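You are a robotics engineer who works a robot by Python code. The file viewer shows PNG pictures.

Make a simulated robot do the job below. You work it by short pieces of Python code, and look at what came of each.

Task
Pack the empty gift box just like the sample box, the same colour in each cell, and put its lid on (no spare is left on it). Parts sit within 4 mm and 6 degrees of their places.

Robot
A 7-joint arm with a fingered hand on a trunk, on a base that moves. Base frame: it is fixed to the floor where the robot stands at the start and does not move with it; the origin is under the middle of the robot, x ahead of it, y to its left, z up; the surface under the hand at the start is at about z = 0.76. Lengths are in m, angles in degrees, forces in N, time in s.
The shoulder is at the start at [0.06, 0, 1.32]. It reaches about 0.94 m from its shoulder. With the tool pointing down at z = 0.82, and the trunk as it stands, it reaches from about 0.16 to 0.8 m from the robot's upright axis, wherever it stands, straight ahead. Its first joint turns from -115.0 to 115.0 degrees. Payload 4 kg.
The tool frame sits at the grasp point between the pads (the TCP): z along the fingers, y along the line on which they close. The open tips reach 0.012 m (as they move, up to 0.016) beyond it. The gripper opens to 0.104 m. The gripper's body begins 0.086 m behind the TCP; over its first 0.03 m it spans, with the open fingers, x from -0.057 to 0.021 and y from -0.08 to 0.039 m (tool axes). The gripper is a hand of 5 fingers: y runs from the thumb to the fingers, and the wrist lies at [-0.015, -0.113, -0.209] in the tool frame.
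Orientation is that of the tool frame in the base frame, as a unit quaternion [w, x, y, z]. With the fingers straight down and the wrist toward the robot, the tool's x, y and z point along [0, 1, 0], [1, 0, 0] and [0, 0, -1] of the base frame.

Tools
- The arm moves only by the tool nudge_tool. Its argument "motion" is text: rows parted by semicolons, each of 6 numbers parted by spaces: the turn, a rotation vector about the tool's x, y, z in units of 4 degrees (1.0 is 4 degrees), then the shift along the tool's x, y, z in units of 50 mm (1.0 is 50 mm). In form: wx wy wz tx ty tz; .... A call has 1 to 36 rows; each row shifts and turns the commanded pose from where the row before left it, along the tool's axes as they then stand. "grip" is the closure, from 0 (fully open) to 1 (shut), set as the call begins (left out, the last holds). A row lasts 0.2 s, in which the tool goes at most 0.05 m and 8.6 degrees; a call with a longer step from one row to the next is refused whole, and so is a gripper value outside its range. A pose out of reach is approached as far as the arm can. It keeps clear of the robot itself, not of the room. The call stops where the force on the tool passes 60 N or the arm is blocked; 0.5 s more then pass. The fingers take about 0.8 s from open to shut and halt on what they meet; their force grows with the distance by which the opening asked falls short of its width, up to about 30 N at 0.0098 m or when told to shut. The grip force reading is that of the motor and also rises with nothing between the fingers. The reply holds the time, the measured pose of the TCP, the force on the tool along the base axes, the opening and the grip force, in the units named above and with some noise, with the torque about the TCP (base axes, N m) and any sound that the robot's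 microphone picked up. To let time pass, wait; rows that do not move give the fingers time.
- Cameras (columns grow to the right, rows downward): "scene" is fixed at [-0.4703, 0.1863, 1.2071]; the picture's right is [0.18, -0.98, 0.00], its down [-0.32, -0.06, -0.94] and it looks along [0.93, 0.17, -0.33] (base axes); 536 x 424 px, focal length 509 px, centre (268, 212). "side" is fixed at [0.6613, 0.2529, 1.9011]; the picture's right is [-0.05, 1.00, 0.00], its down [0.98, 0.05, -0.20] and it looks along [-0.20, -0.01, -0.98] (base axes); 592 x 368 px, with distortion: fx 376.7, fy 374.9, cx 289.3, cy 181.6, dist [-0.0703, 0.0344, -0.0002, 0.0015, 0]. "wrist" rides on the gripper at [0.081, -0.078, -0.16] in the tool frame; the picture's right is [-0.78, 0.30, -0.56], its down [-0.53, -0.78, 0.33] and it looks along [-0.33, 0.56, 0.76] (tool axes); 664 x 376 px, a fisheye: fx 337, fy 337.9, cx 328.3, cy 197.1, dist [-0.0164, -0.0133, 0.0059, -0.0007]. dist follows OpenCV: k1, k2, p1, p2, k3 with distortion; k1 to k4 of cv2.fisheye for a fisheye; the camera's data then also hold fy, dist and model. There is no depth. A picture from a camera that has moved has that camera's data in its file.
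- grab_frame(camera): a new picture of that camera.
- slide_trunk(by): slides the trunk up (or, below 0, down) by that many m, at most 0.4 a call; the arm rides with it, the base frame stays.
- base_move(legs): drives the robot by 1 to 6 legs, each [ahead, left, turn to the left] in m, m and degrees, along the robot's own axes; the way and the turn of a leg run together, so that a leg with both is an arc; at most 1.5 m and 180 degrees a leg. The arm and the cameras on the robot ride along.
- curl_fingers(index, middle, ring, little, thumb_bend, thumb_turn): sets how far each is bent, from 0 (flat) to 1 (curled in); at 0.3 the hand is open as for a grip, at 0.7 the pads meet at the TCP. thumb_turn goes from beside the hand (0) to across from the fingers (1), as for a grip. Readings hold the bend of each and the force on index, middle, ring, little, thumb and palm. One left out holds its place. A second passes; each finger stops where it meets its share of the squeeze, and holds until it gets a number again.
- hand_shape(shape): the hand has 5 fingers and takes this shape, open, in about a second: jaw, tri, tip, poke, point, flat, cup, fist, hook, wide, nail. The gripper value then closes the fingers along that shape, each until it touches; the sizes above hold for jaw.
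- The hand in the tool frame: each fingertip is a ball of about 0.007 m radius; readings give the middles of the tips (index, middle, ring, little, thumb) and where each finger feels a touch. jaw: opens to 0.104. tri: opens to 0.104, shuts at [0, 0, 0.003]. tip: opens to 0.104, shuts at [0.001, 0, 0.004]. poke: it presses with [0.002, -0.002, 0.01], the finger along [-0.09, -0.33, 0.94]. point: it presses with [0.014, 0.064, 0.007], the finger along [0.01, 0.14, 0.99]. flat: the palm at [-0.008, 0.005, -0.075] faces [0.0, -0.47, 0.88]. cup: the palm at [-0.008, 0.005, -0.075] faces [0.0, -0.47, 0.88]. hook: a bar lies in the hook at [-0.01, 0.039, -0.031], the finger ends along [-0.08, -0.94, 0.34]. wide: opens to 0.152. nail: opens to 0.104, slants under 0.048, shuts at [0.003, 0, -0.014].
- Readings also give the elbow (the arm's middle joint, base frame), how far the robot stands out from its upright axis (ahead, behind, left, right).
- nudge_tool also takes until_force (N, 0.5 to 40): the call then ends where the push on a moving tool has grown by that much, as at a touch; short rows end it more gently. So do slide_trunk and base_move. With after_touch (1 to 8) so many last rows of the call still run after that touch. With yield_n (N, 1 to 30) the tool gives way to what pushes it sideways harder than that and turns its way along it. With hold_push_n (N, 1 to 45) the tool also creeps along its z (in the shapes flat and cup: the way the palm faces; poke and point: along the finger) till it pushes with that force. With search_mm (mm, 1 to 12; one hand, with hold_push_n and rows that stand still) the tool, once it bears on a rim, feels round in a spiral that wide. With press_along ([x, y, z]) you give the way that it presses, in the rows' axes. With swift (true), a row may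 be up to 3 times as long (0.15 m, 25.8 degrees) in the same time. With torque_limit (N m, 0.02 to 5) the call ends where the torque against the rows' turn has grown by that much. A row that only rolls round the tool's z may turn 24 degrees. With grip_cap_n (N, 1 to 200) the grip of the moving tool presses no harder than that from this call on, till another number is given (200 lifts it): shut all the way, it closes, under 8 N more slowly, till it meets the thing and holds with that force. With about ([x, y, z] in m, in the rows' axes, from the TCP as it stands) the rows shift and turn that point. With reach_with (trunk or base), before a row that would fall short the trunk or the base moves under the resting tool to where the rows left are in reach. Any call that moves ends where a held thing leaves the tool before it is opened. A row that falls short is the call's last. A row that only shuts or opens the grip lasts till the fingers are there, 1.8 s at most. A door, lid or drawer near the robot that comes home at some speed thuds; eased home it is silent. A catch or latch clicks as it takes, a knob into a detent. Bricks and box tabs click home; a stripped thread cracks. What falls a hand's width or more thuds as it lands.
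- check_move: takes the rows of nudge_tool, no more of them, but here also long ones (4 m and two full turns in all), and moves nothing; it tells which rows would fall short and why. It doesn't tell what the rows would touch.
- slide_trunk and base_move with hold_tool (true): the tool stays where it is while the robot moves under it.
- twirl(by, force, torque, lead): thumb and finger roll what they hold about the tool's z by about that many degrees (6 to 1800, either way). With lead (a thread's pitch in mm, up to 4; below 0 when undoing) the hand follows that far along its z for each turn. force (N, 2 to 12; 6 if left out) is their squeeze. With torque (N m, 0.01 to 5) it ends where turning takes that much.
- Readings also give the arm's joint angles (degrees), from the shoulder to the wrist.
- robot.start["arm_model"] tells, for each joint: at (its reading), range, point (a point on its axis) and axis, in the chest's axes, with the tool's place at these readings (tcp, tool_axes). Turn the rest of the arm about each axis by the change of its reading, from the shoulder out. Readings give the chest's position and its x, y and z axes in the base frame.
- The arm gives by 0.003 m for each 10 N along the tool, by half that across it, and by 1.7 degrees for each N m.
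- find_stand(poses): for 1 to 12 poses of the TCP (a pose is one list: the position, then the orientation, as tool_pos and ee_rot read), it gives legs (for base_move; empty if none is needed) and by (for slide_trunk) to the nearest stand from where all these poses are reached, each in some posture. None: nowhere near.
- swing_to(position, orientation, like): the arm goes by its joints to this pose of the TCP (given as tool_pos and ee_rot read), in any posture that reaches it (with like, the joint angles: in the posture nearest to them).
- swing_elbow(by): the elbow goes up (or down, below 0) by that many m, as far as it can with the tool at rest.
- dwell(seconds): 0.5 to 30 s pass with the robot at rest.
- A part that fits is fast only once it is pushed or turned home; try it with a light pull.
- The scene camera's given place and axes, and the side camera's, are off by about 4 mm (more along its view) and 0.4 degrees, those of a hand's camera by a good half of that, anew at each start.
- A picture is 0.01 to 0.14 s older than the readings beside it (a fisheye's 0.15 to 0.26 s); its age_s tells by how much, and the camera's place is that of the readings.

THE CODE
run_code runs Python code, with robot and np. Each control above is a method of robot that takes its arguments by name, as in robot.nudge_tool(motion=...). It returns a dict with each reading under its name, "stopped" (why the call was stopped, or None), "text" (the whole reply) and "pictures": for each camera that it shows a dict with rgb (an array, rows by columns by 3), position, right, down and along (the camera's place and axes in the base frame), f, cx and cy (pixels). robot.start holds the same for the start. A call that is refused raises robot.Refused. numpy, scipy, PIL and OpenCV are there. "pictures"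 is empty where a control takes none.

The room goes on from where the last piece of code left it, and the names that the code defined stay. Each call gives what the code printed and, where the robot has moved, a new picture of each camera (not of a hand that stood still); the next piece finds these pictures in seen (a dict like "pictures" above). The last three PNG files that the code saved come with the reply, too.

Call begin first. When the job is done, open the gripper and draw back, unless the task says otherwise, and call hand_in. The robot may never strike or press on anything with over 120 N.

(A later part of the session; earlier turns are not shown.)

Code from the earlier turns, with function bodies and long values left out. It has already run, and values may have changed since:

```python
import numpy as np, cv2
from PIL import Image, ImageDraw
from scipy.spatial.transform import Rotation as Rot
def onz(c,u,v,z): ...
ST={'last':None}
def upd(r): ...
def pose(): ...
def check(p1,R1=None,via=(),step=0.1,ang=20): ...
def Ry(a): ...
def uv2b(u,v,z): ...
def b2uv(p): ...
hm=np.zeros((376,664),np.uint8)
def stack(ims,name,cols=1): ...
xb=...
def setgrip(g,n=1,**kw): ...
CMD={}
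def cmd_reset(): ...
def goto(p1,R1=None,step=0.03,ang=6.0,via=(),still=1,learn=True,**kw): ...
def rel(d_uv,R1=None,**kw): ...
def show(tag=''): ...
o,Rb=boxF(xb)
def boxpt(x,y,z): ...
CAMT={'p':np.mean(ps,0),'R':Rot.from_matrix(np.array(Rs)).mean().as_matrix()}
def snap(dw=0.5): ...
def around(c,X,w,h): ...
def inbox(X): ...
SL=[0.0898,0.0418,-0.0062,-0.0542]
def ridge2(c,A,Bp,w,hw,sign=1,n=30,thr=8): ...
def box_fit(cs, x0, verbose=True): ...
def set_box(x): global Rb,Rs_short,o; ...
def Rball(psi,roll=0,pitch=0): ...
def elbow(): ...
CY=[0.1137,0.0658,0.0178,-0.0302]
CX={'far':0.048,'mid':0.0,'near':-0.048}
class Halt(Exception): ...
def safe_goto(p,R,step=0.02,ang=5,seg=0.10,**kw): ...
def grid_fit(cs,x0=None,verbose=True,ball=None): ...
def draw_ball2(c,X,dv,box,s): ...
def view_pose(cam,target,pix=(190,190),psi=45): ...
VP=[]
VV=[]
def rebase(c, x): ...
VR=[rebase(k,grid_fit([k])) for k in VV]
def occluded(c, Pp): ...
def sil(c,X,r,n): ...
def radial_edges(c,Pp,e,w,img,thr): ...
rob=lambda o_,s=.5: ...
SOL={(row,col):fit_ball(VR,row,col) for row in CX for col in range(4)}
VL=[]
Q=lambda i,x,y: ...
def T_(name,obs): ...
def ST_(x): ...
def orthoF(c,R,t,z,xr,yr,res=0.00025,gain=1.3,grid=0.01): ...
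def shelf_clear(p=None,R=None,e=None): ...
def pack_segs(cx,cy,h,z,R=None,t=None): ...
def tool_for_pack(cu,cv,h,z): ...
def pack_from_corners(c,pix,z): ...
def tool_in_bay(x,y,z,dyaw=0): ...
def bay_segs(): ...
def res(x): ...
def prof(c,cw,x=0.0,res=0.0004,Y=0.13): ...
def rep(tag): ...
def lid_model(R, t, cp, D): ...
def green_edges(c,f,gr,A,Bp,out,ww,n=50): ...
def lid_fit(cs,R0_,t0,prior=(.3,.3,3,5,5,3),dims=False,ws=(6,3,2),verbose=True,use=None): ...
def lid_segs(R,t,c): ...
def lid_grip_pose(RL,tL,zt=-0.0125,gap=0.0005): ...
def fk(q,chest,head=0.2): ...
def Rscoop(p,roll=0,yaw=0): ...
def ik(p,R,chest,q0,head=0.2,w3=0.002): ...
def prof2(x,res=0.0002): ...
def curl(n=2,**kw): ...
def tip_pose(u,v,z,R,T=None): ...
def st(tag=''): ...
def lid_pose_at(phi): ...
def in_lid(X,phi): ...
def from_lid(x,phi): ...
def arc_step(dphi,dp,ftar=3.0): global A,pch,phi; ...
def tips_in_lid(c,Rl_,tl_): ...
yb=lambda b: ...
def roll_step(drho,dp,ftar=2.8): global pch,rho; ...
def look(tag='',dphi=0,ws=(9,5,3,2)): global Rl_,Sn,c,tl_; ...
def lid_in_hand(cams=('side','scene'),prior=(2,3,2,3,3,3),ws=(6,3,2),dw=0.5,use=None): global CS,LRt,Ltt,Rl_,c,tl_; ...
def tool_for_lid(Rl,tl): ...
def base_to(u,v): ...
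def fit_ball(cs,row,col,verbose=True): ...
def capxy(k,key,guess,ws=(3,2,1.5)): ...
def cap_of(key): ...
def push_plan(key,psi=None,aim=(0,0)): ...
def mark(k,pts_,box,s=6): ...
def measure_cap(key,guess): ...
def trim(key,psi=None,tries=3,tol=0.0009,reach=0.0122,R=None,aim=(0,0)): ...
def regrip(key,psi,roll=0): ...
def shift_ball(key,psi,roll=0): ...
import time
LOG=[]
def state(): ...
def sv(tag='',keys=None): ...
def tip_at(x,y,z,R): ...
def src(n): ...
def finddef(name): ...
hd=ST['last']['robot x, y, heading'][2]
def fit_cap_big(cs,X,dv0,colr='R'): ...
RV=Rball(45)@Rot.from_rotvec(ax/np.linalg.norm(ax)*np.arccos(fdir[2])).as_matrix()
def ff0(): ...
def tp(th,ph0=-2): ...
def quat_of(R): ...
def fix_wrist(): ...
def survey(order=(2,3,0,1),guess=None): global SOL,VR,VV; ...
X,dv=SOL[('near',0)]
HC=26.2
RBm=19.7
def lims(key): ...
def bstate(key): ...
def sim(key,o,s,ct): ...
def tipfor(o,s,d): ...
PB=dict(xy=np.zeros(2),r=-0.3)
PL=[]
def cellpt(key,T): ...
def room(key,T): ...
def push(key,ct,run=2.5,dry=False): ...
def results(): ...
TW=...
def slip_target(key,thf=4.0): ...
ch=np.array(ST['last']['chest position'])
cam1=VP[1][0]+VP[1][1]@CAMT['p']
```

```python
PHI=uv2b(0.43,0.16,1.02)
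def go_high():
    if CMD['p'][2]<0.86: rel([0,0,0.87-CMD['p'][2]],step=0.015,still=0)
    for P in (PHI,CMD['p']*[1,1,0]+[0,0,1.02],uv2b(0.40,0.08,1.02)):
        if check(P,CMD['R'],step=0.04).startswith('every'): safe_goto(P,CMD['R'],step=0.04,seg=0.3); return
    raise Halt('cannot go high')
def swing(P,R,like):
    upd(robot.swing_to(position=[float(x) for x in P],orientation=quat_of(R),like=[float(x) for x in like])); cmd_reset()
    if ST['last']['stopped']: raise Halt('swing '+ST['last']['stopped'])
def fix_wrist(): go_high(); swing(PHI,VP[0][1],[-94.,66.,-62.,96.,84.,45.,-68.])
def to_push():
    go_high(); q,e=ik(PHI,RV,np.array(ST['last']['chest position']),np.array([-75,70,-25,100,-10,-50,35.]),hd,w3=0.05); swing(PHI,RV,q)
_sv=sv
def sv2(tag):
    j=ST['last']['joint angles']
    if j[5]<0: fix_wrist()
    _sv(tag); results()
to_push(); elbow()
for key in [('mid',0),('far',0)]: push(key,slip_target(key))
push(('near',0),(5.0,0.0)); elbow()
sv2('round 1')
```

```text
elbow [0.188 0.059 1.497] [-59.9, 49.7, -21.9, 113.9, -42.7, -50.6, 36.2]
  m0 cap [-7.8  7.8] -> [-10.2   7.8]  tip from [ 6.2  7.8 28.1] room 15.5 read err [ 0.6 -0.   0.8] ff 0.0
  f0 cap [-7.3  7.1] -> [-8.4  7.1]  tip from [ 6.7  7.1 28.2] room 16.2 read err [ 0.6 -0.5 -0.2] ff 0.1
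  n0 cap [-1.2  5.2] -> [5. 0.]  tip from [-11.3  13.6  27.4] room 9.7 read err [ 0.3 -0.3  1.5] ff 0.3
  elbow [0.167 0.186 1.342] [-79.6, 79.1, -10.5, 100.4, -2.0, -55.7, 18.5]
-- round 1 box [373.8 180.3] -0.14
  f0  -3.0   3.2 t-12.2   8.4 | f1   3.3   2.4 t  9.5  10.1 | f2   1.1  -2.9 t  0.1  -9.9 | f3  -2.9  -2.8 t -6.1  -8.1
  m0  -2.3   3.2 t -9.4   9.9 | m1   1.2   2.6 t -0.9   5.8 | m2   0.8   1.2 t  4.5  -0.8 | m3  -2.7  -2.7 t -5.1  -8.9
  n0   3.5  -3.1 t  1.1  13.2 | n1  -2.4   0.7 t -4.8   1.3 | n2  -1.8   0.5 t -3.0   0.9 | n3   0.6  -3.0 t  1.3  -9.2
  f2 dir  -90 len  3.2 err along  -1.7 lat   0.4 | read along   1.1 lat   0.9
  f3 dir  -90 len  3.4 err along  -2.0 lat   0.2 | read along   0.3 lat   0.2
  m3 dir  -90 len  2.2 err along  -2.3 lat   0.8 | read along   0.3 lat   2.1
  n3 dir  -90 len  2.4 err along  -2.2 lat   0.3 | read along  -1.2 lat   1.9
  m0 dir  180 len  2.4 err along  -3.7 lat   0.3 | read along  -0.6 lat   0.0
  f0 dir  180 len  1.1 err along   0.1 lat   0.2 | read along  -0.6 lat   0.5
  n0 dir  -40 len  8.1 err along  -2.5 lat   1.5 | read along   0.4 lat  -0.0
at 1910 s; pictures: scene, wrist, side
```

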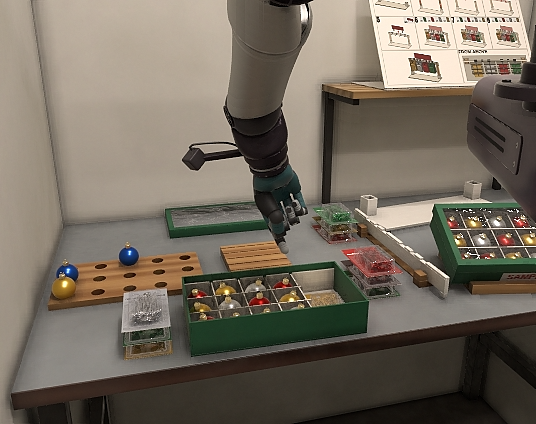

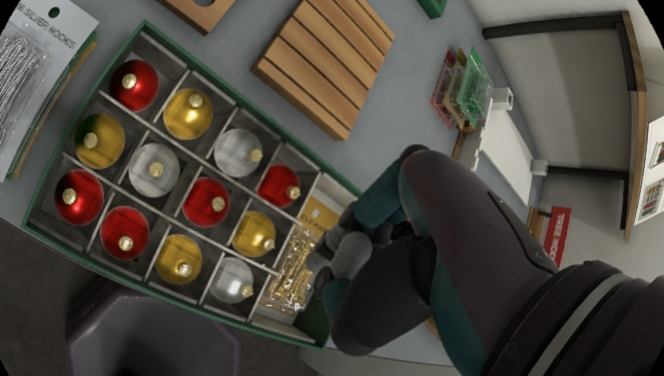

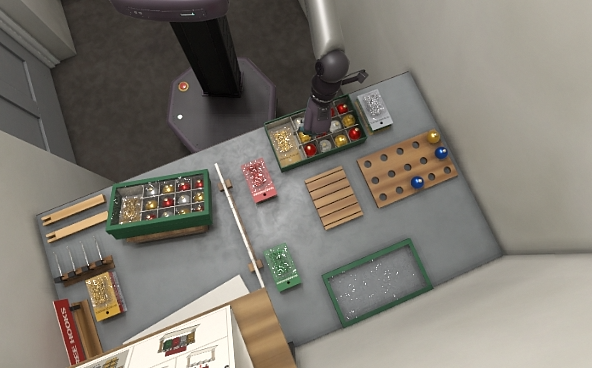

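```python
def Uof(key): o,s=bstate(key); return o-RBm*np.arcsin(s)
for k in SOL: print(k,Uof(k).round(1))
to_push()
for key in [('far',0),('mid',0),('far',1),('mid',1),('near',1),('mid',2),('far',2),('far',3),('mid',3),('near',3)]:
    push(key,Uof(key))
push(('near',0),(0.0,-3.0))
sv2('round 2')
```

```text
('far', 0) [1.1 0.4]
('far', 1) [ 0.1 -1. ]
('far', 2) [1.  0.5]
('far', 3) [-0.9 -0.1]
('mid', 0) [ 0.8 -0.1]
('mid', 1) [1.6 0.6]
('mid', 2) [-0.7  1.4]
('mid', 3) [-0.9  0.3]
('near', 0) [ 3.1 -7.6]
('near', 1) [-0.8  0.2]
('near', 2) [-0.8  0.2]
('near', 3) [0.1 0.2]
  f0 cap [-8.5  6.9] -> [1.1 0.4]  tip from [-19.4  14.4  27.4] room 8.9 read err [0.5 1.3 0.8] ff 0.0
  m0 cap [-6.5  7.6] -> [ 0.8 -0.1]  tip from [-14.9  16.4  27.4] room 6.9 NO ROOM
  f1 cap [7.5 6.9] -> [ 0.1 -1. ]  tip from [16.8 16.6 27.4] room 9.2 read err [-0.5  0.6  0.6] ff 0.0
  m1 cap [0.8 5.2] -> [1.6 0.6]  tip from [-1.4 19.1 27.4] room 52.1 read err [-0.6  0.6  0.2] ff 0.0
  n1 cap [-4.6  1.3] -> [-0.8  0.2]  tip from [-17.5   4.8  27.4] room 8.5 read err [-0.2 -0.1 -0.7] ff 0.1
  m2 cap [2.9 0.8] -> [-0.7  1.4]  tip from [16.8 -1.5 27.4] room 57.2 read err [ 0.1 -0.3  0.7] ff 0.1
  f2 cap [ 1.1 -7.3] -> [1.  0.5]  tip from [  1.3 -21.1  27.4] room 24.7 read err [ 0.9  1.  -0.3] ff 0.1
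  f3 cap [-5.7 -6.5] -> [-0.9 -0.1]  tip from [-13.9 -17.5  27.4] room 39.9 read err [ 0.4 -0.1  0.4] ff 0.1
  m3 cap [-5.  -6.7] -> [-0.9  0.3]  tip from [-11.9 -18.6  27.4] room 62.1 read err [-1.2 -0.2 -0.9] ff 0.1
  n3 cap [ 1.1 -7.1] -> [0.1 0.2]  tip from [  3.1 -20.8  27.4] room 29.1 read err [-1.1  0.4 -0.3] ff 0.1
  n0 cap [4.  2.8] -> [ 0. -3.]  tip from [11.8 13.9 27.4] room 9.4  (pose off from command by [-3.4028 -2.2336 -1.3065] )
 read err [-0.   1.3  0.4] ff 0.7
-- round 2 box [373.5 180.2] -0.07
  f0   0.4   1.0 t -1.7   2.5 | f1   1.9  -1.5 t  6.8  -0.6 | f2  -0.4   1.6 t -3.1   1.7 | f3   0.3  -0.8 t  3.0  -2.3
  m0  -2.5   3.4 t -9.4  10.2 | m1   1.0   1.5 t -1.2   3.0 | m2  -1.3   1.3 t -1.0  -0.4 | m3   0.6  -0.5 t  4.7  -2.7
  n0   0.6  -2.7 t -6.7   7.8 | n1  -1.3   0.2 t -1.4  -0.4 | n2  -2.1   0.5 t -3.0   0.9 | n3  -0.6   1.0 t -1.5   1.6
  f0 dir  -35 len 11.6 err along  -2.2 lat   0.7 | read along  -0.3 lat   1.3
  f1 dir -133 len 10.8 err along  -2.9 lat   4.1 | read along  -0.0 lat  -0.8
  m1 dir  -81 len  4.7 err along  -2.4 lat  -0.7 | read along  -0.7 lat  -0.5
  n1 dir  -15 len  3.9 err along  -1.0 lat  -0.6 | read along  -0.1 lat  -0.1
  m2 dir  171 len  3.7 err along   0.9 lat   0.5 | read along  -0.2 lat   0.3
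  f2 dir   91 len  7.8 err along   1.9 lat   2.9 | read along   0.9 lat  -1.0
  f3 dir   53 len  8.0 err along   0.1 lat  -3.1 | read along   0.1 lat  -0.4
  m3 dir   60 len  8.1 err along   0.1 lat  -4.3 | read along  -0.8 lat   0.9
  n3 dir   98 len  7.4 err along   1.7 lat   1.1 | read along   0.6 lat   1.0
  n0 dir -125 len  7.0 err along  -1.7 lat  -4.2 | read along  -1.1 lat  -0.8
at 2010 s; pictures: scene, wrist, side
```

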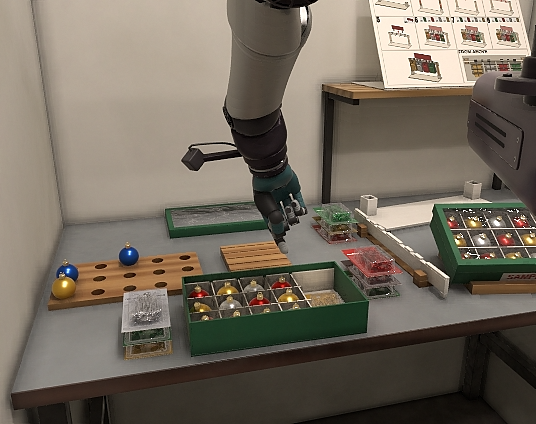

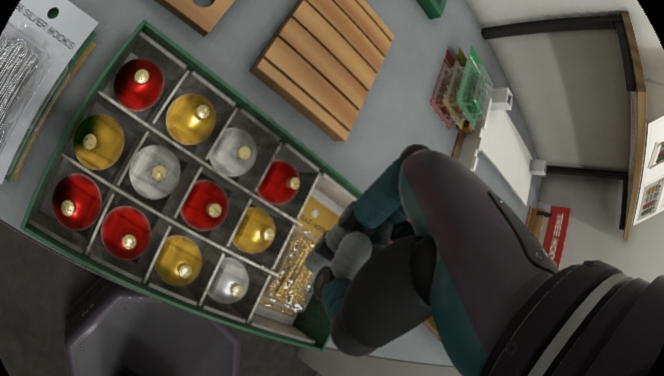

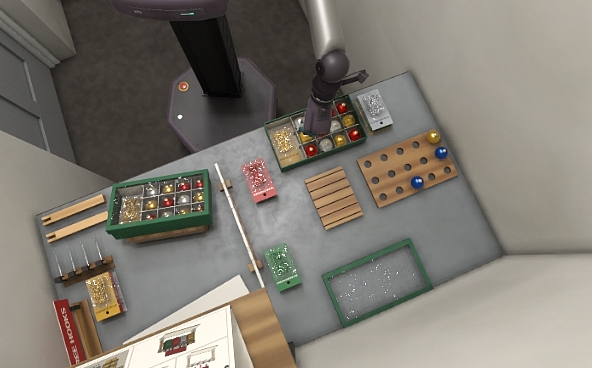

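```python
rel([0,0,0.02],step=0.01)
upd(robot.hand_shape(shape='tip')); setgrip(1.0,6,grip_cap_n=7); show(); print(ST['last']['fingertips'],ST['last']['bend']); elbow()
c=snap(); Image.fromarray(c['rgb']).crop((250,140,450,376)).resize((800,944),Image.BICUBIC).save('a.png')
ch=np.array(ST['last']['chest position'])
for psi in (0,90):
  for x,y in ((-.06,.13),(.06,.13),(.06,-.05),(-.06,-.05)):
    for q0 in ([-85,80,-40,95,40,40,0.],[-85,80,-40,95,-40,-40,0.]):
        q,e=ik(boxpt(x,y,0.813),Rball(psi),ch,np.array(q0),hd,w3=0.05); print(psi,x,y,q.round(0),round(e,1))
```

```text
 uvz [368.4747 156.7739 909.2   ] F(uvz) [-0.6 -0.3 -0.2] w 0.0 gf 4.2 ff [0.0, 0.0, 0.1, 0.0, 0.0, 0.1] stop None
[[0.0029, 0.0038, 0.0038], [-0.009, -0.0036, -0.0467], [-0.0243, -0.007, -0.0544], [-0.0366, -0.0077, -0.0622], [0.0001, -0.008, 0.0027]] [0.69, 0.93, 0.95, 0.96, 0.7, 1.0]
  elbow [0.025 0.243 1.305] [-104.8, 84.8, -61.5, 90.3, 62.3, 44.3, 8.7]
0 -0.06 0.13 [-110.   86.  -35.   84.  -11.    7.   95.] 0.3
0 -0.06 0.13 [-110.   86.  -35.   84.  -11.    7.   95.] 0.3
0 0.06 0.13 [-96.  91. -40.  68.  21.  12.  56.] 0.0
0 0.06 0.13 [-96.  91. -40.  68.  21.  12.  56.] 0.0
0 0.06 -0.05 [-89.  87. -40.  94. -20. -17.  89.] 0.0
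0 0.06 -0.05 [-89.  87. -40.  94. -20. -17.  89.] 0.0
0 -0.06 -0.05 [-110.   90.  -40.  110.   -8.  -23.   95.] 0.0
0 -0.06 -0.05 [-110.   90.  -40.  110.   -8.  -23.   95.] 0.0
90 -0.06 0.13 [-92.  88. -40.  83. -56. -57.  51.] 0.0
90 -0.06 0.13 [-92.  88. -40.  83. -56. -57.  51.] 0.0
90 0.06 0.13 [ -75.   93.  -40.   58.  107.   55. -116.] 0.0
90 0.06 0.13 [-75.  93. -40.  58. -73. -55.  64.] 0.0
90 0.06 -0.05 [ -64.   89.  -40.   76.  108.   66. -140.] 0.0
90 0.06 -0.05 [-64.  89. -40.  76. -72. -66.  40.] 0.0
90 -0.06 -0.05 [-78.  88. -40. 100. -57. -72.  27.] 0.0
90 -0.06 -0.05 [-78.  88. -40. 100. -57. -72.  27.] 0.0
at 2020 s; pictures: scene, wrist, side, a.png
```

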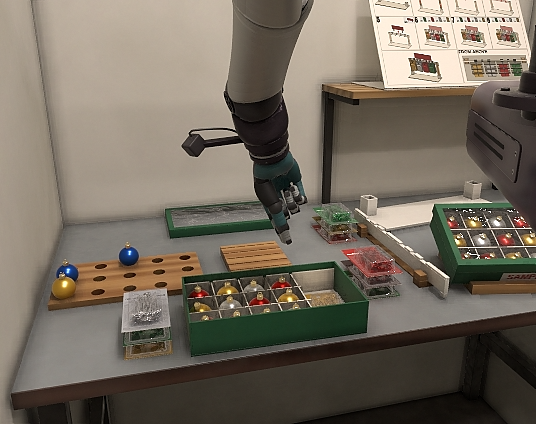

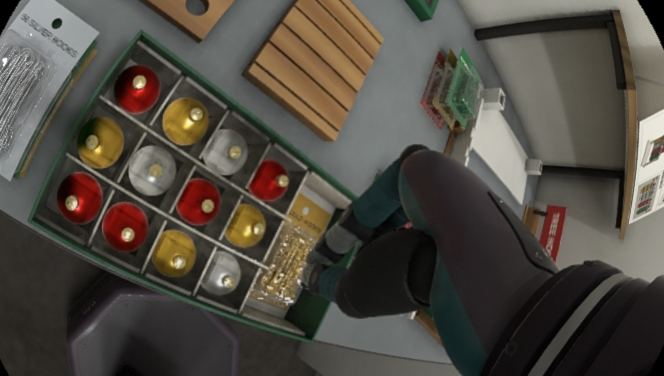

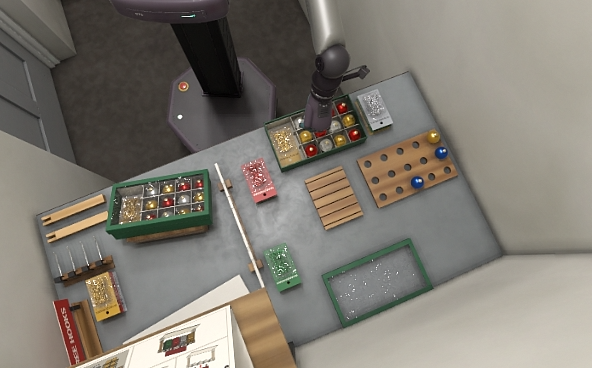

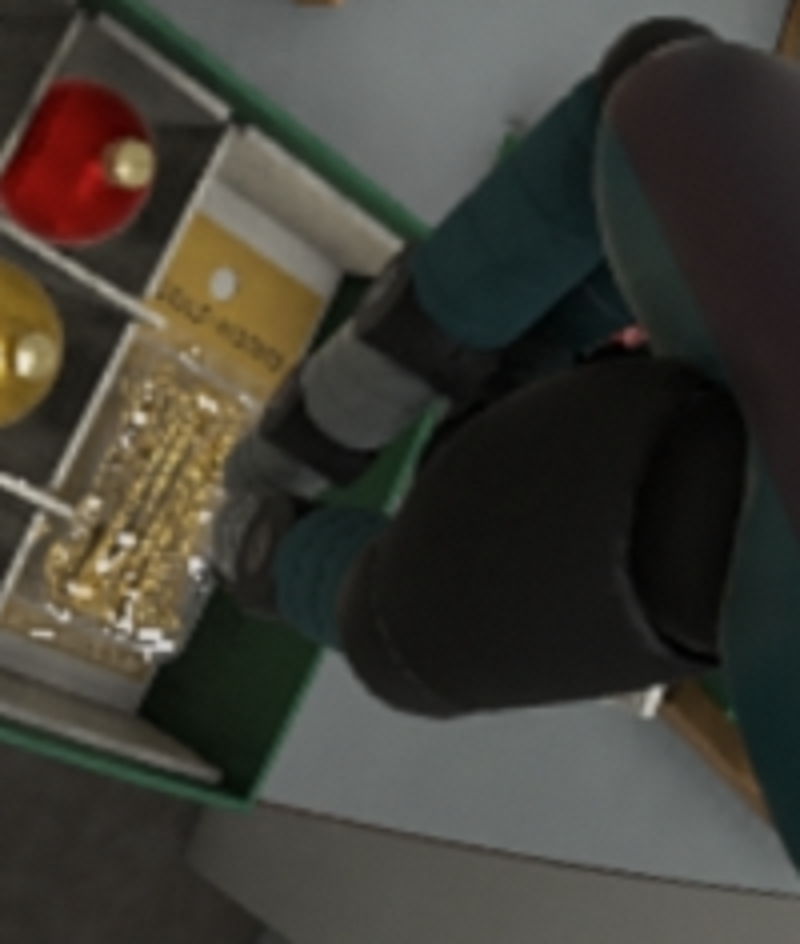

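```python
setgrip(0.9,3); setgrip(0.975,4); print(ST['last']['fingertips'])
def vtips(): t=np.array(ST['last']['fingertips']); return t[0],t[4]
def vgeom():
    a,b=vtips(); m=(a+b)/2; e=a-b; w=np.linalg.norm(e[:2])/2; return m,w*1000,np.degrees(np.arctan2(e[0],e[1])),np.degrees(np.arctan2(e[2],np.linalg.norm(e[:2])))
print(vgeom())
def Rv(ax):
    m,w,sk,el=vgeom(); R=Rball(0 if ax==1 else 90); a,b=vtips(); e=R@(a-b); e/=np.linalg.norm(e); want=Rb@(np.array([1.,0,0]) if ax==1 else np.array([0,1.,0]))
    v=np.cross(e,want); return Rot.from_rotvec(v).as_matrix()@R
def vfor(o,s,n,w):
    dv=np.r_[s,np.sqrt(1-s@s)]; a=np.cross(dv,[1,0,0]); a/=np.linalg.norm(a); b=np.cross(dv,a); t=np.linspace(0,2*np.pi,72)[:,None]; e=np.cos(t)*a+np.sin(t)*b
    Pn=np.concatenate([np.r_[o,0]+dv*h+4.8*e for h in (26.2,25.7,25.2,24.5,23.5)]); al=s@n; l=np.array([-n[1],n[0],0]); sl=abs(s@l[:2])
    z=max(27.4,26.5*np.sqrt(1-al*al)+8.3*al+w*sl*0.7); c=o+HC*s; out=[]
    for r in np.arange(13,1,-0.05):
        T=np.r_[c-n*r,z]
        if 0.5*(np.linalg.norm(Pn-(T+l*w),axis=1).min()+np.linalg.norm(Pn-(T-l*w),axis=1).min())<7: break
    return T
def travel(P,R):
    if CMD['p'][2]<0.832: rel([0,0,0.838-CMD['p'][2]],step=0.012,still=0)
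    if np.degrees(Rot.from_matrix(CMD['R'].T@R).magnitude())>10 and CMD['p'][2]<0.85: rel([0,0,0.86-CMD['p'][2]],step=0.015,still=0)
    try: safe_goto(P,R,ang=6,step=0.025)
    except Halt as e:
        if 'joint' not in str(e): raise
        go_high(); q,_=ik(PHI,R,np.array(ST['last']['chest position']),np.array([-75,70,-25,100,-30,-40,60.]),hd,w3=0.05); swing(PHI,R,q); safe_goto(P+[0,0,0.03],R,step=0.03); safe_goto(P,R)
VB={(a,g):np.zeros(2) for a in (0,1) for g in (1,-1)}   # correction (x,y) in mm per push direction
def vpush(key,ct,ax=None,run=2.5,dry=False,lat0=0.0):
    o,s=bstate(key); ct=np.array(ct,float); c=o+HC*s; dl=ct-c
    if ax is None: ax=int(abs(dl[1])>abs(dl[0]))
    sg=1 if dl[ax]>0 else -1; n=np.zeros(2); n[ax]=sg; n3=np.r_[n,0]; l3=np.array([-n[1],n[0],0]); m,w,_,_=vgeom(); R=Rv(ax)
    o1,s1=sim(key,o,s,ct); om,sm=sim(key,o,s,(c+ct)/2); T0,Tm,T1=vfor(o,s,n,w),vfor(om,sm,n,w),vfor(o1,s1,n,w)
    rmf=lambda T:min(room(key,T+l3*(w+3.5)),room(key,T-l3*(w+3.5)))
    T0=T0+l3*lat0*((T1-T0)@l3)
    while run>1.5 and rmf(T0-n3*run)<8.5 and rmf(T0-n3*(run-0.1))>rmf(T0-n3*run): run-=0.1
    Ts=T0-n3*run; rm=min(rmf(Ts),rmf(T1)); print('  %s%d cap %s -> %s room %.1f'%(key[0][0],key[1],c.round(1),ct.round(1),rm),end='')
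    if rm<8.0: print(' NO ROOM'); return False
    if dry: print(); return True
    cor=np.r_[VB[(ax,sg)],0]; W=lambda T:cellpt(key,T+cor)-R@m; fmax=lambda:max(ST['last']['finger forces'][0],ST['last']['finger forces'][4])
    travel(W(Ts)*[1,1,0]+[0,0,0.838],R); goto(W(Ts)+[0,0,0.008],R,step=0.008,still=1); goto(W(Ts),R,step=0.003,still=1)
    if fmax()>0.45: print(' touched at start',fmax()); rel([0,0,0.025],step=0.008); return False
    goto(W(T1),R,via=[(W(T0),R),(W(Tm),R)] if np.linalg.norm(dl)>4 else (),step=0.001,still=2,learn=False); p,Rn=pose(); act=(Rb.T@(p+Rn@vgeom()[0]-cellpt(key,T1+cor)))*1000; f=fmax()
    goto(CMD['p']-Rb@n3*0.0015+[0,0,0.026],R,via=[(CMD['p']-Rb@n3*0.0015+[0,0,0.003],R)],step=0.007,still=0,learn=False)
    print(' ff',f); VL.append(dict(key=key,c0=c,ct=ct,dir=(ax,sg),act=act,cor=cor[:2].copy(),res=None,slip=np.linalg.norm(o1-RBm*np.arcsin(s1)-(o-RBm*np.arcsin(s)))))
    SOL[key]=(cellpt(key,np.r_[o1,0]),Rb@np.r_[s1,np.sqrt(1-s1@s1)]); return True
VL=[]
def results():
    last={}
    for p in VL:
        if p['res'] is None: p['res']='x'; last[p['key']]=p
    for k,p in last.items():
        o,s=bstate(k); p['res']=o+HC*s-p['ct']
        print('  %s%d dir %s len %4.1f slip %.1f err %s read %s  raw %s'%(k[0][0],k[1],p['dir'],np.linalg.norm(p['ct']-p['c0']),p['slip'],p['res'].round(1),p['act'].round(1),(p['res']-p['cor']-p['act'][:2]).round(1)))
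    print('  U:',' '.join('%s%d%s'%(k[0][0],k[1],Uof(k).round(1)) for k in SOL)); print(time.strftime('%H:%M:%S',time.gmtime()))
def capof(key): o,s=bstate(key); return o+HC*s
vpush(('far',1),(0,-1.3)); vpush(('far',2),(3.5,1.0)); vpush(('mid',3),(-1.5,0.4)); vpush(('near',1),(3.5,0.3)); vpush(('near',2),(3.5,0.2)); vpush(('far',3),(-2,-0.5))
vpush(('mid',1),(1.4,-2.0)); vpush(('mid',2),(-0.95,-4.5)); vpush(('near',3),(-0.1,-3)); vpush(('far',0),(1.0,-3))
sv2('round 3')
```

```text
[[0.0012, 0.008, 0.0039], [-0.0093, -0.0045, -0.0476], [-0.024, -0.0063, -0.0556], [-0.0358, -0.008, -0.0614], [-0.0002, -0.0087, 0.0033]]
(array([ 0.0005, -0.0003,  0.0036]), np.float64(8.379289946051514), np.float64(4.792034046931942), np.float64(2.0504595619468375))
  f1 cap [ 5.  -1.7] -> [ 0.  -1.3] room 10.5 ff 0.0
  f2 cap [-1.9  2.4] -> [3.5 1. ] room 30.6 ff 0.1
  m3 cap [ 2.8 -1.7] -> [-1.5  0.4] room 60.7 ff 0.0
  n1 cap [-1.9 -0. ] -> [3.5 0.3] room 13.5 ff 0.0
  n2 cap [-3.5  0.9] -> [3.5 0.2] room 12.0 ff 0.1
  f3 cap [ 1.7 -1.8] -> [-2.  -0.5] room 13.7 ff 0.0
  m1 cap [0.5 2.9] -> [ 1.4 -2. ] room 57.8 ff 0.1
  m2 cap [-1.7  1.1] -> [-1.  -4.5] room 60.4 ff 0.1
  n3 cap [-1.2  1.7] -> [-0.1 -3. ] room 12.9 ff 0.0
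  f0 cap [-0.4  2.1] -> [ 1. -3.] room 10.6 ff 0.0
-- round 3 box [373.8 180.5] -0.05
  f0   0.8  -0.6 t -1.0  -2.1 | f1  -1.1  -1.0 t -1.7   0.6 | f2   1.8   1.3 t  2.7   1.1 | f3  -2.0   0.2 t -3.8   0.2
  m0  -2.4   3.4 t -9.6  10.3 | m1   1.1  -0.4 t -1.1  -2.6 | m2  -1.0  -0.9 t  0.0  -6.3 | m3  -1.8   1.2 t -2.2   2.2
  n0   0.5  -2.7 t -6.6   7.8 | n1   0.9   0.5 t  5.3   0.4 | n2   1.3   0.5 t  6.8   1.0 | n3  -0.1  -0.8 t -0.3  -3.5
  f1 dir (0, -1) len  5.0 slip 0.0 err [-1.8  0.6] read [0.5 0.2 0.5]  raw [-2.4  0.4]
  f2 dir (0, 1) len  5.5 slip 0.0 err [-0.5  0.8] read [ 1.3  0.3 -0.9]  raw [-1.7  0.5]
  m3 dir (0, -1) len  4.8 slip 0.0 err [-1.3  1.8] read [ 1.   1.1 -0.6]  raw [-2.3  0.6]
  n1 dir (0, 1) len  5.4 slip 0.0 err [-0.1  0.4] read [ 1.2 -0.4 -0.9]  raw [-1.3  0.8]
  n2 dir (0, 1) len  7.0 slip 0.0 err [0.9 0.7] read [ 1.2 -0.1 -1.6]  raw [-0.3  0.8]
  f3 dir (0, -1) len  3.9 slip 0.0 err [-1.7  0.8] read [ 0.1 -1.2 -1. ]  raw [-1.8  2. ]
  m1 dir (1, -1) len  5.0 slip 0.0 err [-0.8  0.4] read [-1.   0.2 -0.5]  raw [0.2 0.3]
  m2 dir (1, -1) len  5.7 slip 0.0 err [-0.   0.8] read [-0.5  0.4 -0. ]  raw [0.4 0.3]
  n3 dir (1, -1) len  4.8 slip 0.0 err [-0.2  0.5] read [-0.6  0.  -0.9]  raw [0.4 0.5]
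  f0 dir (1, -1) len  5.3 slip 0.0 err [-0.6  1.5] read [1.  1.7 0.3]  raw [-1.6 -0.3]
  U: f0[1.1 0.1] f1[-0.5 -1.2] f2[0.9 0.9] f3[-0.7  0.1] m0[ 0.8 -0. ] m1[1.5 0.5] m2[-1.   1.3] m3[-1.   0.4] n0[ 2.7 -5.3] n1[-0.9  0.4] n2[-1.   0.1] n3[-0.   0.4]
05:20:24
at 2126 s; pictures: scene, wrist, side
```

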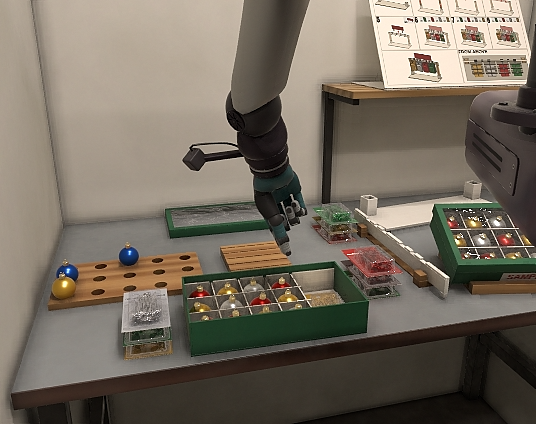

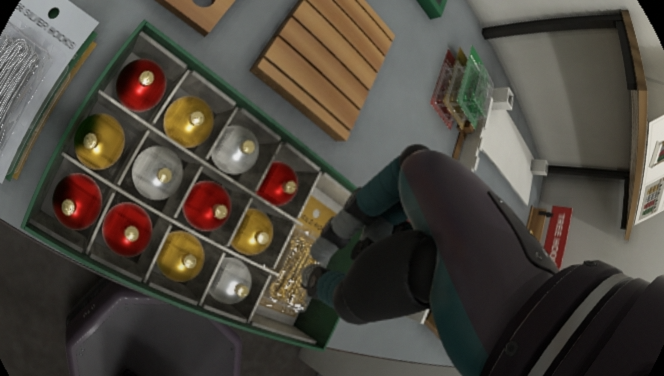

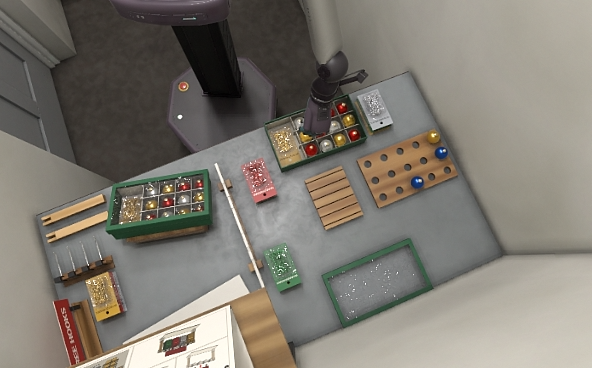

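```python
VB={(0,-1):np.array([1.6,-1.0]),(0,1):np.array([-0.1,-0.6]),(1,-1):np.array([0.4,-0.8]),(1,1):np.array([0.4,-2.0])}
LIM={k:lims(k).copy() for k in SOL}
def lims(key): return LIM[key]
for c_ in range(4): LIM[('far',c_)][0,0]=-3.1; LIM[('near',c_)][0,1]=3.3; LIM[('mid',c_)][0]=[-2.5,2.7]
TW={('far',0):(0,1),('far',1):(0,1),('far',2):(0,1),('far',3):(0,1),('mid',0):(1,1),('mid',1):(0,1),('mid',2):(0,-1),('mid',3):(0,-1),('near',0):(0,-1),('near',1):(0,-1),('near',2):(0,-1),('near',3):(0,-1)}
TB=np.array([0.4,0.15])
def slip_target(key,thf=4.0):
    a,sg=TW[key]; o,s=bstate(key); L=lims(key)[a]; Lt,Lo=(L[1],L[0]) if sg>0 else (L[0],L[1]); U=Lt-RBm*np.radians(sg*thf+TB[a])
    ct=Uof(key); ct[a]=Lo+HC*np.sin((Lo-U)/RBm); return ct
def vshape():
    upd(robot.hand_shape(shape='tip')); setgrip(0.9,4,grip_cap_n=7); setgrip(0.975,4)
upd(robot.hand_shape(shape='poke')); to_push(); PB['xy']=np.array([0.6,-1.7]); PB['r']=-0.5
push(('mid',0),(4.0,2.2)); rel([0,0,0.04],step=0.015); vshape(); print(vgeom())
vpush(('near',0),(-1.0,-6.7),ax=1)
for key in [('near',1),('near',2),('near',3),('far',3),('far',2),('far',1),('far',0)]: vpush(key,slip_target(key),ax=0)
sv2('round 4')
```

```text
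m0 cap [-6.7  8. ] -> [4.  2.2]  tip from [-18.5  14.4  27.4] room 8.9 read err [ 1.8 -1.2  1.4] ff 0.0
(array([ 0.0011, -0.0005,  0.0037]), np.float64(8.802272433866154), np.float64(1.3019526725788753), np.float64(0.9762859771533144))
  n0 cap [-2.5  0.8] -> [-1.  -6.7] room 11.2 ff 0.0
  n1 cap [3.4 0.7] -> [9.5 0.4] room 19.2 ff 0.1
  n2 cap [4.4 0.9] -> [9.5 0.1] room 20.2 ff 0.1
  n3 cap [-0.3 -2.5] -> [9.5 0.4] room 15.6 ff 0.1
  f3 cap [-3.7  0.3] -> [-9.6  0.1] room 19.5 ff 0.0
  f2 cap [3.  1.8] -> [-9.6  0.9] room 12.9 ff 0.1
  f1 cap [-1.8 -0.7] -> [-9.6 -1.2] room 17.6 ff 0.1
  f0 cap [ 0.4 -1.5] -> [-9.6  0.1] room 10.9 ff 0.1
-- round 4 box [373.2 180.1] -0.01
  f0  -2.6  -0.4 t-14.6  -1.9 | f1  -2.9  -1.6 t-10.6  -0.9 | f2  -2.7   0.8 t-13.5  -0.2 | f3  -2.1   0.0 t-14.0   0.7
  m0   2.9   1.5 t  3.6   5.3 | m1   1.7  -0.4 t -1.0  -2.5 | m2  -0.4  -0.9 t -0.1  -6.5 | m3  -1.0   1.2 t -1.2   2.1
  n0   2.9  -2.7 t -3.8 -12.1 | n1   3.6   0.9 t 14.2   0.8 | n2   3.7   0.7 t 13.8   1.5 | n3   3.7   1.2 t 10.6   2.1
  n0 dir (1, -1) len  7.6 slip 5.3 err [ 2.2 -1.4] read [ 0.6  0.3 -0.7]  raw [ 1.2 -0.9]
  n1 dir (0, 1) len  6.2 slip 0.5 err [0.5 0.8] read [0.3 0.7 0.8]  raw [0.2 0.8]
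  n2 dir (0, 1) len  5.2 slip 0.4 err [0.3 1.2] read [-0.8 -1.5 -0.9]  raw [1.3 3.4]
  n3 dir (0, 1) len 10.2 slip 1.4 err [-1.   1.8] read [-0.   1.2  0.3]  raw [-0.9  1.2]
  f3 dir (0, -1) len  5.9 slip 2.5 err [1.3 0.2] read [ 0.3  0.4 -1. ]  raw [-0.7  0.8]
  f2 dir (0, -1) len 12.7 slip 0.9 err [ 0.9 -0.2] read [ 0.2 -1.2 -0.9]  raw [-1.   1.9]
  f1 dir (0, -1) len  7.8 slip 2.3 err [ 2.  -0.9] read [ 0.9 -1.1 -0.3]  raw [-0.5  1.3]
  f0 dir (0, -1) len 10.1 slip 0.7 err [ 0.5 -1.3] read [ 0.3 -0.1 -1.1]  raw [-1.4 -0.2]
  U: f0[2.3 0.3] f1[ 0.7 -1.3] f2[1.8 0.8] f3[ 2.6 -0.2] m0[ 1.7 -0.3] m1[2.1 0.5] m2[-0.4  1.3] m3[-0.6  0.5] n0[4.2 1.4] n1[-1.2  0.6] n2[-0.9  0.2] n3[0.1 0.5]
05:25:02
at 2232 s; pictures: scene, wrist, side
```

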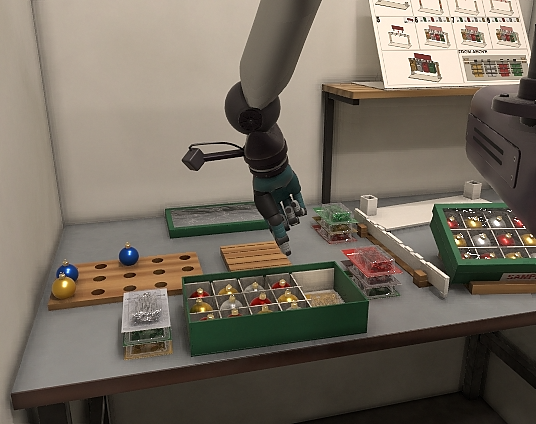

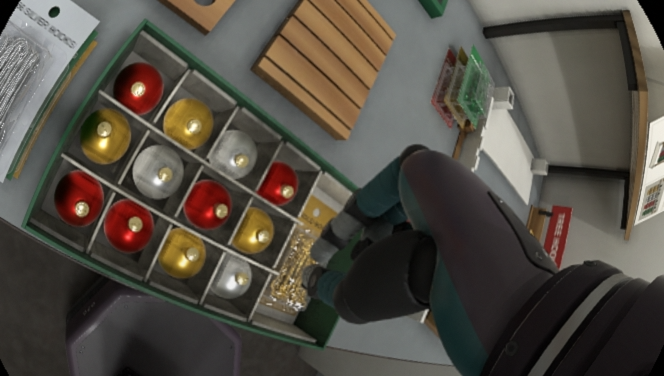

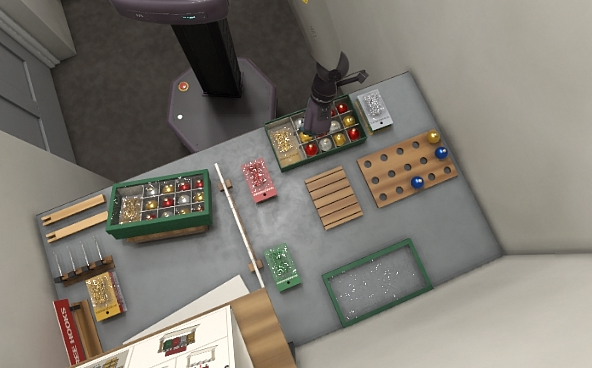

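```python
for n in ['grid_fit','box_fit','rebase','set_box','boxpt']: print(finddef(n))
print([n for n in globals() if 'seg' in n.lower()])
for t,tm,x,s in LOG: print(t,(x[:2]*1000).round(1),x[2].round(2),' '.join('%s'%(s[k][:2].round(1)) for k in [('mid',1),('mid',2),('mid',3)]))
```

```text
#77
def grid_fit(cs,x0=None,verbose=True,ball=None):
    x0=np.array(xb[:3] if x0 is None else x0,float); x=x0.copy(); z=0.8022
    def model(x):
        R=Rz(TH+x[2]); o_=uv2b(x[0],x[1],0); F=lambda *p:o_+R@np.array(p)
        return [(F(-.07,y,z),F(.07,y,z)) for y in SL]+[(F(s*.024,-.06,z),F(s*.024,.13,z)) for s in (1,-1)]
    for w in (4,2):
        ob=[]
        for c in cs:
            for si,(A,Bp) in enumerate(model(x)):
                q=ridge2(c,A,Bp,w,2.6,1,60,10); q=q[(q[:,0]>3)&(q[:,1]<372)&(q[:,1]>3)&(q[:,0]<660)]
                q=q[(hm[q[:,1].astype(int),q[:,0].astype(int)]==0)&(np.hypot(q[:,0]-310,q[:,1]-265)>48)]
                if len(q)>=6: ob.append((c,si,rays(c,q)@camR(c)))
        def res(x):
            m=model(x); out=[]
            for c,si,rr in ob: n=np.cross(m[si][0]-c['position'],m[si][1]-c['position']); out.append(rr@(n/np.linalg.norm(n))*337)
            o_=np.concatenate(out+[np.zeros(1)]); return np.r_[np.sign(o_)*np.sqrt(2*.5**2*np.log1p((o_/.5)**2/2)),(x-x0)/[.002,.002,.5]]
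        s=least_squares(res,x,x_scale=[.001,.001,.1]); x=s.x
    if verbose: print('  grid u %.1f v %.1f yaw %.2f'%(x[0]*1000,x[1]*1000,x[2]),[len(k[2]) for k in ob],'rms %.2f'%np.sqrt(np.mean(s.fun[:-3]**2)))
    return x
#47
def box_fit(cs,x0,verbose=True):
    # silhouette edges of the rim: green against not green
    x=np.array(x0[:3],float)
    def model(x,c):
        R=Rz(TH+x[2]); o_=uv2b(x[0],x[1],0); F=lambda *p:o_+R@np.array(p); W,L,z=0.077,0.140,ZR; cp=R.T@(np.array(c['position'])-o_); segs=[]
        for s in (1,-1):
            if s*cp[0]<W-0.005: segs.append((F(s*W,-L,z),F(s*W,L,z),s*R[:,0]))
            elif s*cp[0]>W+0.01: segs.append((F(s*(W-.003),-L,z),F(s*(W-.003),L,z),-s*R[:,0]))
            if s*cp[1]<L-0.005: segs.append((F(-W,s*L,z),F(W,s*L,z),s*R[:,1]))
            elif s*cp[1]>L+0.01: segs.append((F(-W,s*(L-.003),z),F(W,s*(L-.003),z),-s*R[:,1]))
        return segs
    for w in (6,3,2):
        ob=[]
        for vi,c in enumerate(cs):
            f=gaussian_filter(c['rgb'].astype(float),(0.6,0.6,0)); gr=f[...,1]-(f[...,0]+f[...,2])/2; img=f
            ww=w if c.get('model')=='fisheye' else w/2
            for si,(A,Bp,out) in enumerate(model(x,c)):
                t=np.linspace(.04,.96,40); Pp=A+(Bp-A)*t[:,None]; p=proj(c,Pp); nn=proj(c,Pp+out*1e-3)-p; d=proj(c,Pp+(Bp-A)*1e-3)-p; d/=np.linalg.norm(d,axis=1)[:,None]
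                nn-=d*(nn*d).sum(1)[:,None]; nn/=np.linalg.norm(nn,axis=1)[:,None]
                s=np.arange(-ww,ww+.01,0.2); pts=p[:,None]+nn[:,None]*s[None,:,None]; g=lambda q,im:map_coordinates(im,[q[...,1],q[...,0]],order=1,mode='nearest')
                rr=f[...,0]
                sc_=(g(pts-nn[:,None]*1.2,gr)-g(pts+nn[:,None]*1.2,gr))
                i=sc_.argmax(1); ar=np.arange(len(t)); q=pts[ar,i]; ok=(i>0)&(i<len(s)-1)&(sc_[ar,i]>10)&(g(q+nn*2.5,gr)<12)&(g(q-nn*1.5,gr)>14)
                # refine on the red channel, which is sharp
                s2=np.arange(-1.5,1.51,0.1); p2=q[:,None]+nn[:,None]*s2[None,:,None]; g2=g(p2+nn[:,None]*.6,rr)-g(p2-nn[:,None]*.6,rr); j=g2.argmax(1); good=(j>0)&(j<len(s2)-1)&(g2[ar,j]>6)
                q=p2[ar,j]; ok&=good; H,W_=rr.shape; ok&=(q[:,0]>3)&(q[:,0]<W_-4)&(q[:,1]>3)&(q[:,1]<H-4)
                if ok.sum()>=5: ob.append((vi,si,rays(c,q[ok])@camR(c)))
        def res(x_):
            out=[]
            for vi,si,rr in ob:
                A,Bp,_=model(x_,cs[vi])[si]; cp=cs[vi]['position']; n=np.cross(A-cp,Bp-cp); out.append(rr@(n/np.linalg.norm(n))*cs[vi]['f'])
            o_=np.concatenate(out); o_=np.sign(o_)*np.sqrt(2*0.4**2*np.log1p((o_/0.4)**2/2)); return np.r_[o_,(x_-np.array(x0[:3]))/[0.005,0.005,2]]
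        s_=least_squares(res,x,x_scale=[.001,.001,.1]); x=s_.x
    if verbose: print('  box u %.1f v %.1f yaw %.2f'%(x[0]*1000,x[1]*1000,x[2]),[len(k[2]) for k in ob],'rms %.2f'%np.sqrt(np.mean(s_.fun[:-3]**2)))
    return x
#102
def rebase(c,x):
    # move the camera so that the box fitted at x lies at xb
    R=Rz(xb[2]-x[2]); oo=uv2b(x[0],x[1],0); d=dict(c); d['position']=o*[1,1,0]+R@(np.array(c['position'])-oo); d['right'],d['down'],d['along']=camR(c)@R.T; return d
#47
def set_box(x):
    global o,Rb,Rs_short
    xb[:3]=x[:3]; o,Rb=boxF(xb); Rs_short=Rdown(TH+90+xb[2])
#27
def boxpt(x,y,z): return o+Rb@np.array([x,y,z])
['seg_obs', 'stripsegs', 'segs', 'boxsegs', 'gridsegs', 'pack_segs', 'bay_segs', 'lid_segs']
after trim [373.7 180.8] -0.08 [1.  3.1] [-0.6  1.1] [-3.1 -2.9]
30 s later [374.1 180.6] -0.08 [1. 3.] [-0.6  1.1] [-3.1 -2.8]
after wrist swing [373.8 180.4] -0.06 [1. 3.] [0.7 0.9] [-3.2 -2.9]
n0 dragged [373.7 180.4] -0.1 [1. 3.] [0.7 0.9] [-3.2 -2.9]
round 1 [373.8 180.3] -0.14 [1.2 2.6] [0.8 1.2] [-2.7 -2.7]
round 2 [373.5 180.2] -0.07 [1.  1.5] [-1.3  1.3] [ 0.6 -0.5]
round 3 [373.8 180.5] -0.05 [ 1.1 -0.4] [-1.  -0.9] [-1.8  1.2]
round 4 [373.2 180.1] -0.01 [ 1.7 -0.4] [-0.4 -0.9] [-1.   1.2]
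at 2232 s; pictures: none, as the robot has not moved
```

```python
print(SL)
print('joint',box_fit(VR,xb[:3]).round(4), xb[:3].round(4))
for k in VR: box_fit([k],xb[:3])
def strip_offsets(cs):
    z=0.8022; out={}
    segs={('x',sg,c_):(boxpt(sg*.024,CY[c_]-.02,z),boxpt(sg*.024,CY[c_]+.02,z),Rb[:,0]) for sg in (1,-1) for c_ in range(4)}
    segs.update({('y',i,row):(boxpt(CX[row]-.02,y,z),boxpt(CX[row]+.02,y,z),Rb[:,1]) for i,y in enumerate(SL) for row in CX})
    for nm,(A,Bp,n) in segs.items():
        v=[]
        for c in cs:
            q=ridge2(c,A,Bp,3,2.6,1,24,10); q=q[(q[:,0]>3)&(q[:,1]<372)&(q[:,1]>3)&(q[:,0]<660)]
            if len(q)<5: continue
            q=q[(hm[q[:,1].astype(int),q[:,0].astype(int)]==0)&(np.hypot(q[:,0]-310,q[:,1]-265)>48)]
            if len(q)>=5: v.append(np.median([(onz(c,*qq,z)-A)@n for qq in q])*1000)
        out[nm]=np.median(v) if v else np.nan
    return out
def show_strips(so):
    for sg in (1,-1): print('  long %+d'%sg,[round(float(so[('x',sg,c_)]),1) for c_ in range(4)])
    for i in range(len(SL)): print('  short %d'%i,[round(float(so[('y',i,r)]),1) for r in CX])
show_strips(strip_offsets(VR))
```

```text
[0.0898, 0.0418, -0.0062, -0.0542]
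  box u 374.3 v 180.6 yaw -0.07 [26, 7, 8, 25, 28, 31, 22, 30, 33, 22, 8] rms 0.33
joint [ 0.3743  0.1806 -0.0742] [ 0.3732  0.1801 -0.0124]
  box u 374.6 v 180.7 yaw 0.04 [26, 7, 8] rms 0.24
  box u 374.5 v 181.0 yaw -0.11 [25, 28] rms 0.32
  box u 374.2 v 180.5 yaw -0.09 [31, 25, 30] rms 0.29
  box u 374.3 v 180.4 yaw -0.08 [33, 23, 6] rms 0.26
  long +1 [0.0, 0.1, 0.1, 0.2]
  long -1 [-0.1, -0.1, -0.1, -0.1]
  short 0 [0.0, -0.0, 0.0]
  short 1 [0.1, 0.2, 0.3]
  short 2 [-0.1, -0.1, -0.0]
  short 3 [-0.2, -0.4, -0.2]
at 2232 s; pictures: none, as the robot has not moved
```

```python
XB0=np.array([0.37375,0.18045,-0.08]); RIMB=np.array([0.00055,0.0005,0.0])
def reframe():
    global VR,SOL,SO,XB0
    xr=box_fit(VR,xb[:3],verbose=False)-RIMB; dev=xr-XB0; ST['dev']=dev
    if np.hypot(*dev[:2])>0.0011 or abs(dev[2])>0.3: XB0=xr.copy()
    set_box(XB0); VR=[rebase(k,xr) for k in VR]
    SOL={(row,col):fit_ball(VR,row,col,verbose=False) for row in CX for col in range(4)}; SO=strip_offsets(VR)
    for (row,c_) in SOL:
        xl=-2.65 if row=='near' else -2.7+SO[('x',1 if row=='far' else -1,c_)]; xh=3.35 if row=='far' else 3.6+SO[('x',1 if row=='mid' else -1,c_)]
        yh=3.1 if c_==0 else 3.1+SO[('y',c_-1,row)]; yl=-2.9+SO[('y',c_,row)]; L=np.array([[xl,xh],[yl,yh]]); LIM[(row,c_)]=np.where(np.isnan(L),LIM[(row,c_)],L)
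def survey(order=(2,3,0,1)):
    global VV,VR
    VV=[]
    if ST['last']['joint angles'][5]<0: fix_wrist()
    for k in order:
        p,R=VP[k]
        try: safe_goto(p+[0,0,0.008],R,step=0.02,ang=4)
        except Halt as e:
            if 'joint' not in str(e): raise
            fix_wrist(); safe_goto(p+[0,0,0.008],R,step=0.02,ang=4)
        VV.append(snap())
    set_box(grid_fit(VV,verbose=False)); VR=[rebase(k,grid_fit([k],verbose=False)) for k in VV]; reframe()
def thfin(key):
    a,sg=TW[key]; L=LIM[key][a][1 if sg>0 else 0]; return sg*(np.degrees((L-Uof(key)[a])/RBm)-TB[a])
def report(tag=''):
    s=state(); LOG.append((tag,ST['last'].get('time'),xb.copy(),s)); print('--',tag,'box',(xb[:2]*1000).round(1),xb[2].round(2),'dev',(ST['dev']*[1000,1000,1]).round(2))
    for row in CX: print('  '+' | '.join('%s%d %4.1f %4.1f t%5.1f %5.1f [%.1f]'%(row[0],c,*s[(row,c)],thfin((row,c))) for c in range(4)))
    print('  strips x',[round(float(np.nanmean([SO[('x',sg,c)] for c in range(4)])),1) for sg in (1,-1)],'y',[round(float(np.nanmean([SO[('y',i,r)] for r in CX])),1) for i in range(4)])
def sv2(tag): survey(); report(tag); results()
TW.update({('mid',2):(1,1),('mid',3):(1,1)})
reframe(); report('reframed')
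for key in [('near',3),('near',0)]:
    LIM[key][0,1]=3.6; ct=slip_target(key)
    if key==('near',0): ct[1]=-1.0
    vpush(key,ct,ax=0)
for key in [('far',1),('far',2)]: LIM[key][0,0]=-3.25; vpush(key,slip_target(key)+[-0.5,0],ax=0)
for key in [('mid',0),('mid',2),('mid',3)]: vpush(key,slip_target(key),ax=1)
sv2('round 5')
```

```text
-- reframed box [373.8 180.4] -0.08 dev [ 0.05 -0.35  0.01]
  f0 -3.4 -0.3 t-14.6  -1.9 [4.9] | f1 -3.6 -1.6 t-10.6  -0.9 [9.2] | f2 -3.4  0.8 t-13.5  -0.2 [5.9] | f3 -2.7  0.1 t-14.0   0.7 [3.5]
  m0  2.2  1.5 t  3.6   5.3 [9.8] | m1  1.0 -0.4 t -1.0  -2.5 [4.3] | m2 -1.1 -0.9 t -0.1  -6.5 [5.5] | m3 -1.7  1.2 t -1.1   2.1 [7.4]
  n0  2.1 -2.8 t -3.8 -12.1 [18.0] | n1  3.0  0.8 t 14.1   0.8 [3.0] | n2  3.1  0.6 t 13.6   1.5 [3.8] | n3  3.2  1.2 t 10.4   2.1 [7.1]
  strips x [-0.6, -0.8] y [0.0, 0.2, -0.1, -0.2]
  n3 cap [7.9 2.1] -> [10.2  0.4] room 23.8 ff 0.1
  n0 cap [ 0.5 -8.1] -> [10.2 -1. ] room 12.0 ff 0.1
  f1 cap [-8.3 -2. ] -> [-10.4  -1.3] room 24.2 ff 0.0
  f2 cap [-9.4  0.7] -> [-10.4   0.9] room 25.4 ff 0.1
  m0 cap [3.8 3.9] -> [ 0.9 -8.9] room 9.4 ff 0.0
  m2 cap [-1.1 -3.8] -> [-1.  -9.3] room 60.6 ff 0.0
  m3 cap [-2.2  2.1] -> [-1.3 -9.6] room 59.5 ff 0.0
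-- round 5 box [373.8 180.4] -0.08 dev [-0.02 -0.52  0.02]
  f0 -2.0 -0.6 t-10.5  -1.4 [4.8] | f1 -2.8 -1.4 t-13.3  -0.4 [4.4] | f2 -3.3  1.0 t-15.8   0.6 [3.4] | f3 -2.6  0.3 t-13.6   0.4 [3.5]
  m0  0.3 -2.9 t -1.0 -18.3 [-0.4] | m1  1.1 -0.4 t -1.0  -2.6 [5.9] | m2 -0.8 -2.9 t  0.2 -16.2 [2.3] | m3 -0.7 -2.9 t  1.1 -18.3 [-0.2]
  n0  3.9  0.2 t 13.8  -3.0 [5.9] | n1  3.1  0.7 t 14.1   0.6 [3.2] | n2  3.3  0.6 t 13.6   1.4 [4.3] | n3  3.1  1.4 t 13.4   2.7 [3.8]
  strips x [-0.1, 0.3] y [-0.1, 0.2, -0.0, -0.1]
  n3 dir (0, 1) len  2.9 slip 1.1 err [-1.2  2.2] read [-0.3  0.9  0.3]  raw [-0.8  1.9]
  n0 dir (0, 1) len 12.1 slip 4.8 err [-0.2 -0.2] read [ 0.5 -1.8  1. ]  raw [-0.6  2.2]
  f1 dir (0, -1) len  2.2 slip 1.6 err [ 1.8 -0.3] read [1.8 0.5 0.9]  raw [-1.6  0.2]
  f2 dir (0, -1) len  1.0 slip 0.8 err [0.2 0.4] read [-0.5  0.5  0.7]  raw [-0.9  1. ]
  m0 dir (1, -1) len 13.1 slip 2.0 err [-1. -2.] read [-1.7 -0.8 -0.2]  raw [ 0.3 -0.4]
  m2 dir (1, -1) len  5.5 slip 0.5 err [ 0.3 -0.8] read [ 0.2  0.2 -0.4]  raw [-0.2 -0.2]
  m3 dir (1, -1) len 11.7 slip 1.2 err [ 1.1 -1.3] read [-0.5 -0.2 -1.2]  raw [ 1.2 -0.3]
  U: f0[ 1.6 -0.1] f1[ 1.7 -1.3] f2[2.  0.8] f3[2.  0.1] m0[0.7 3.2] m1[1.4 0.5] m2[-0.8  2.5] m3[-1.   3.1] n0[-0.8  1.2] n1[-1.7  0.5] n2[-1.3  0.2] n3[-1.5  0.5]
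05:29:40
at 2314 s; pictures: scene, wrist, side
```

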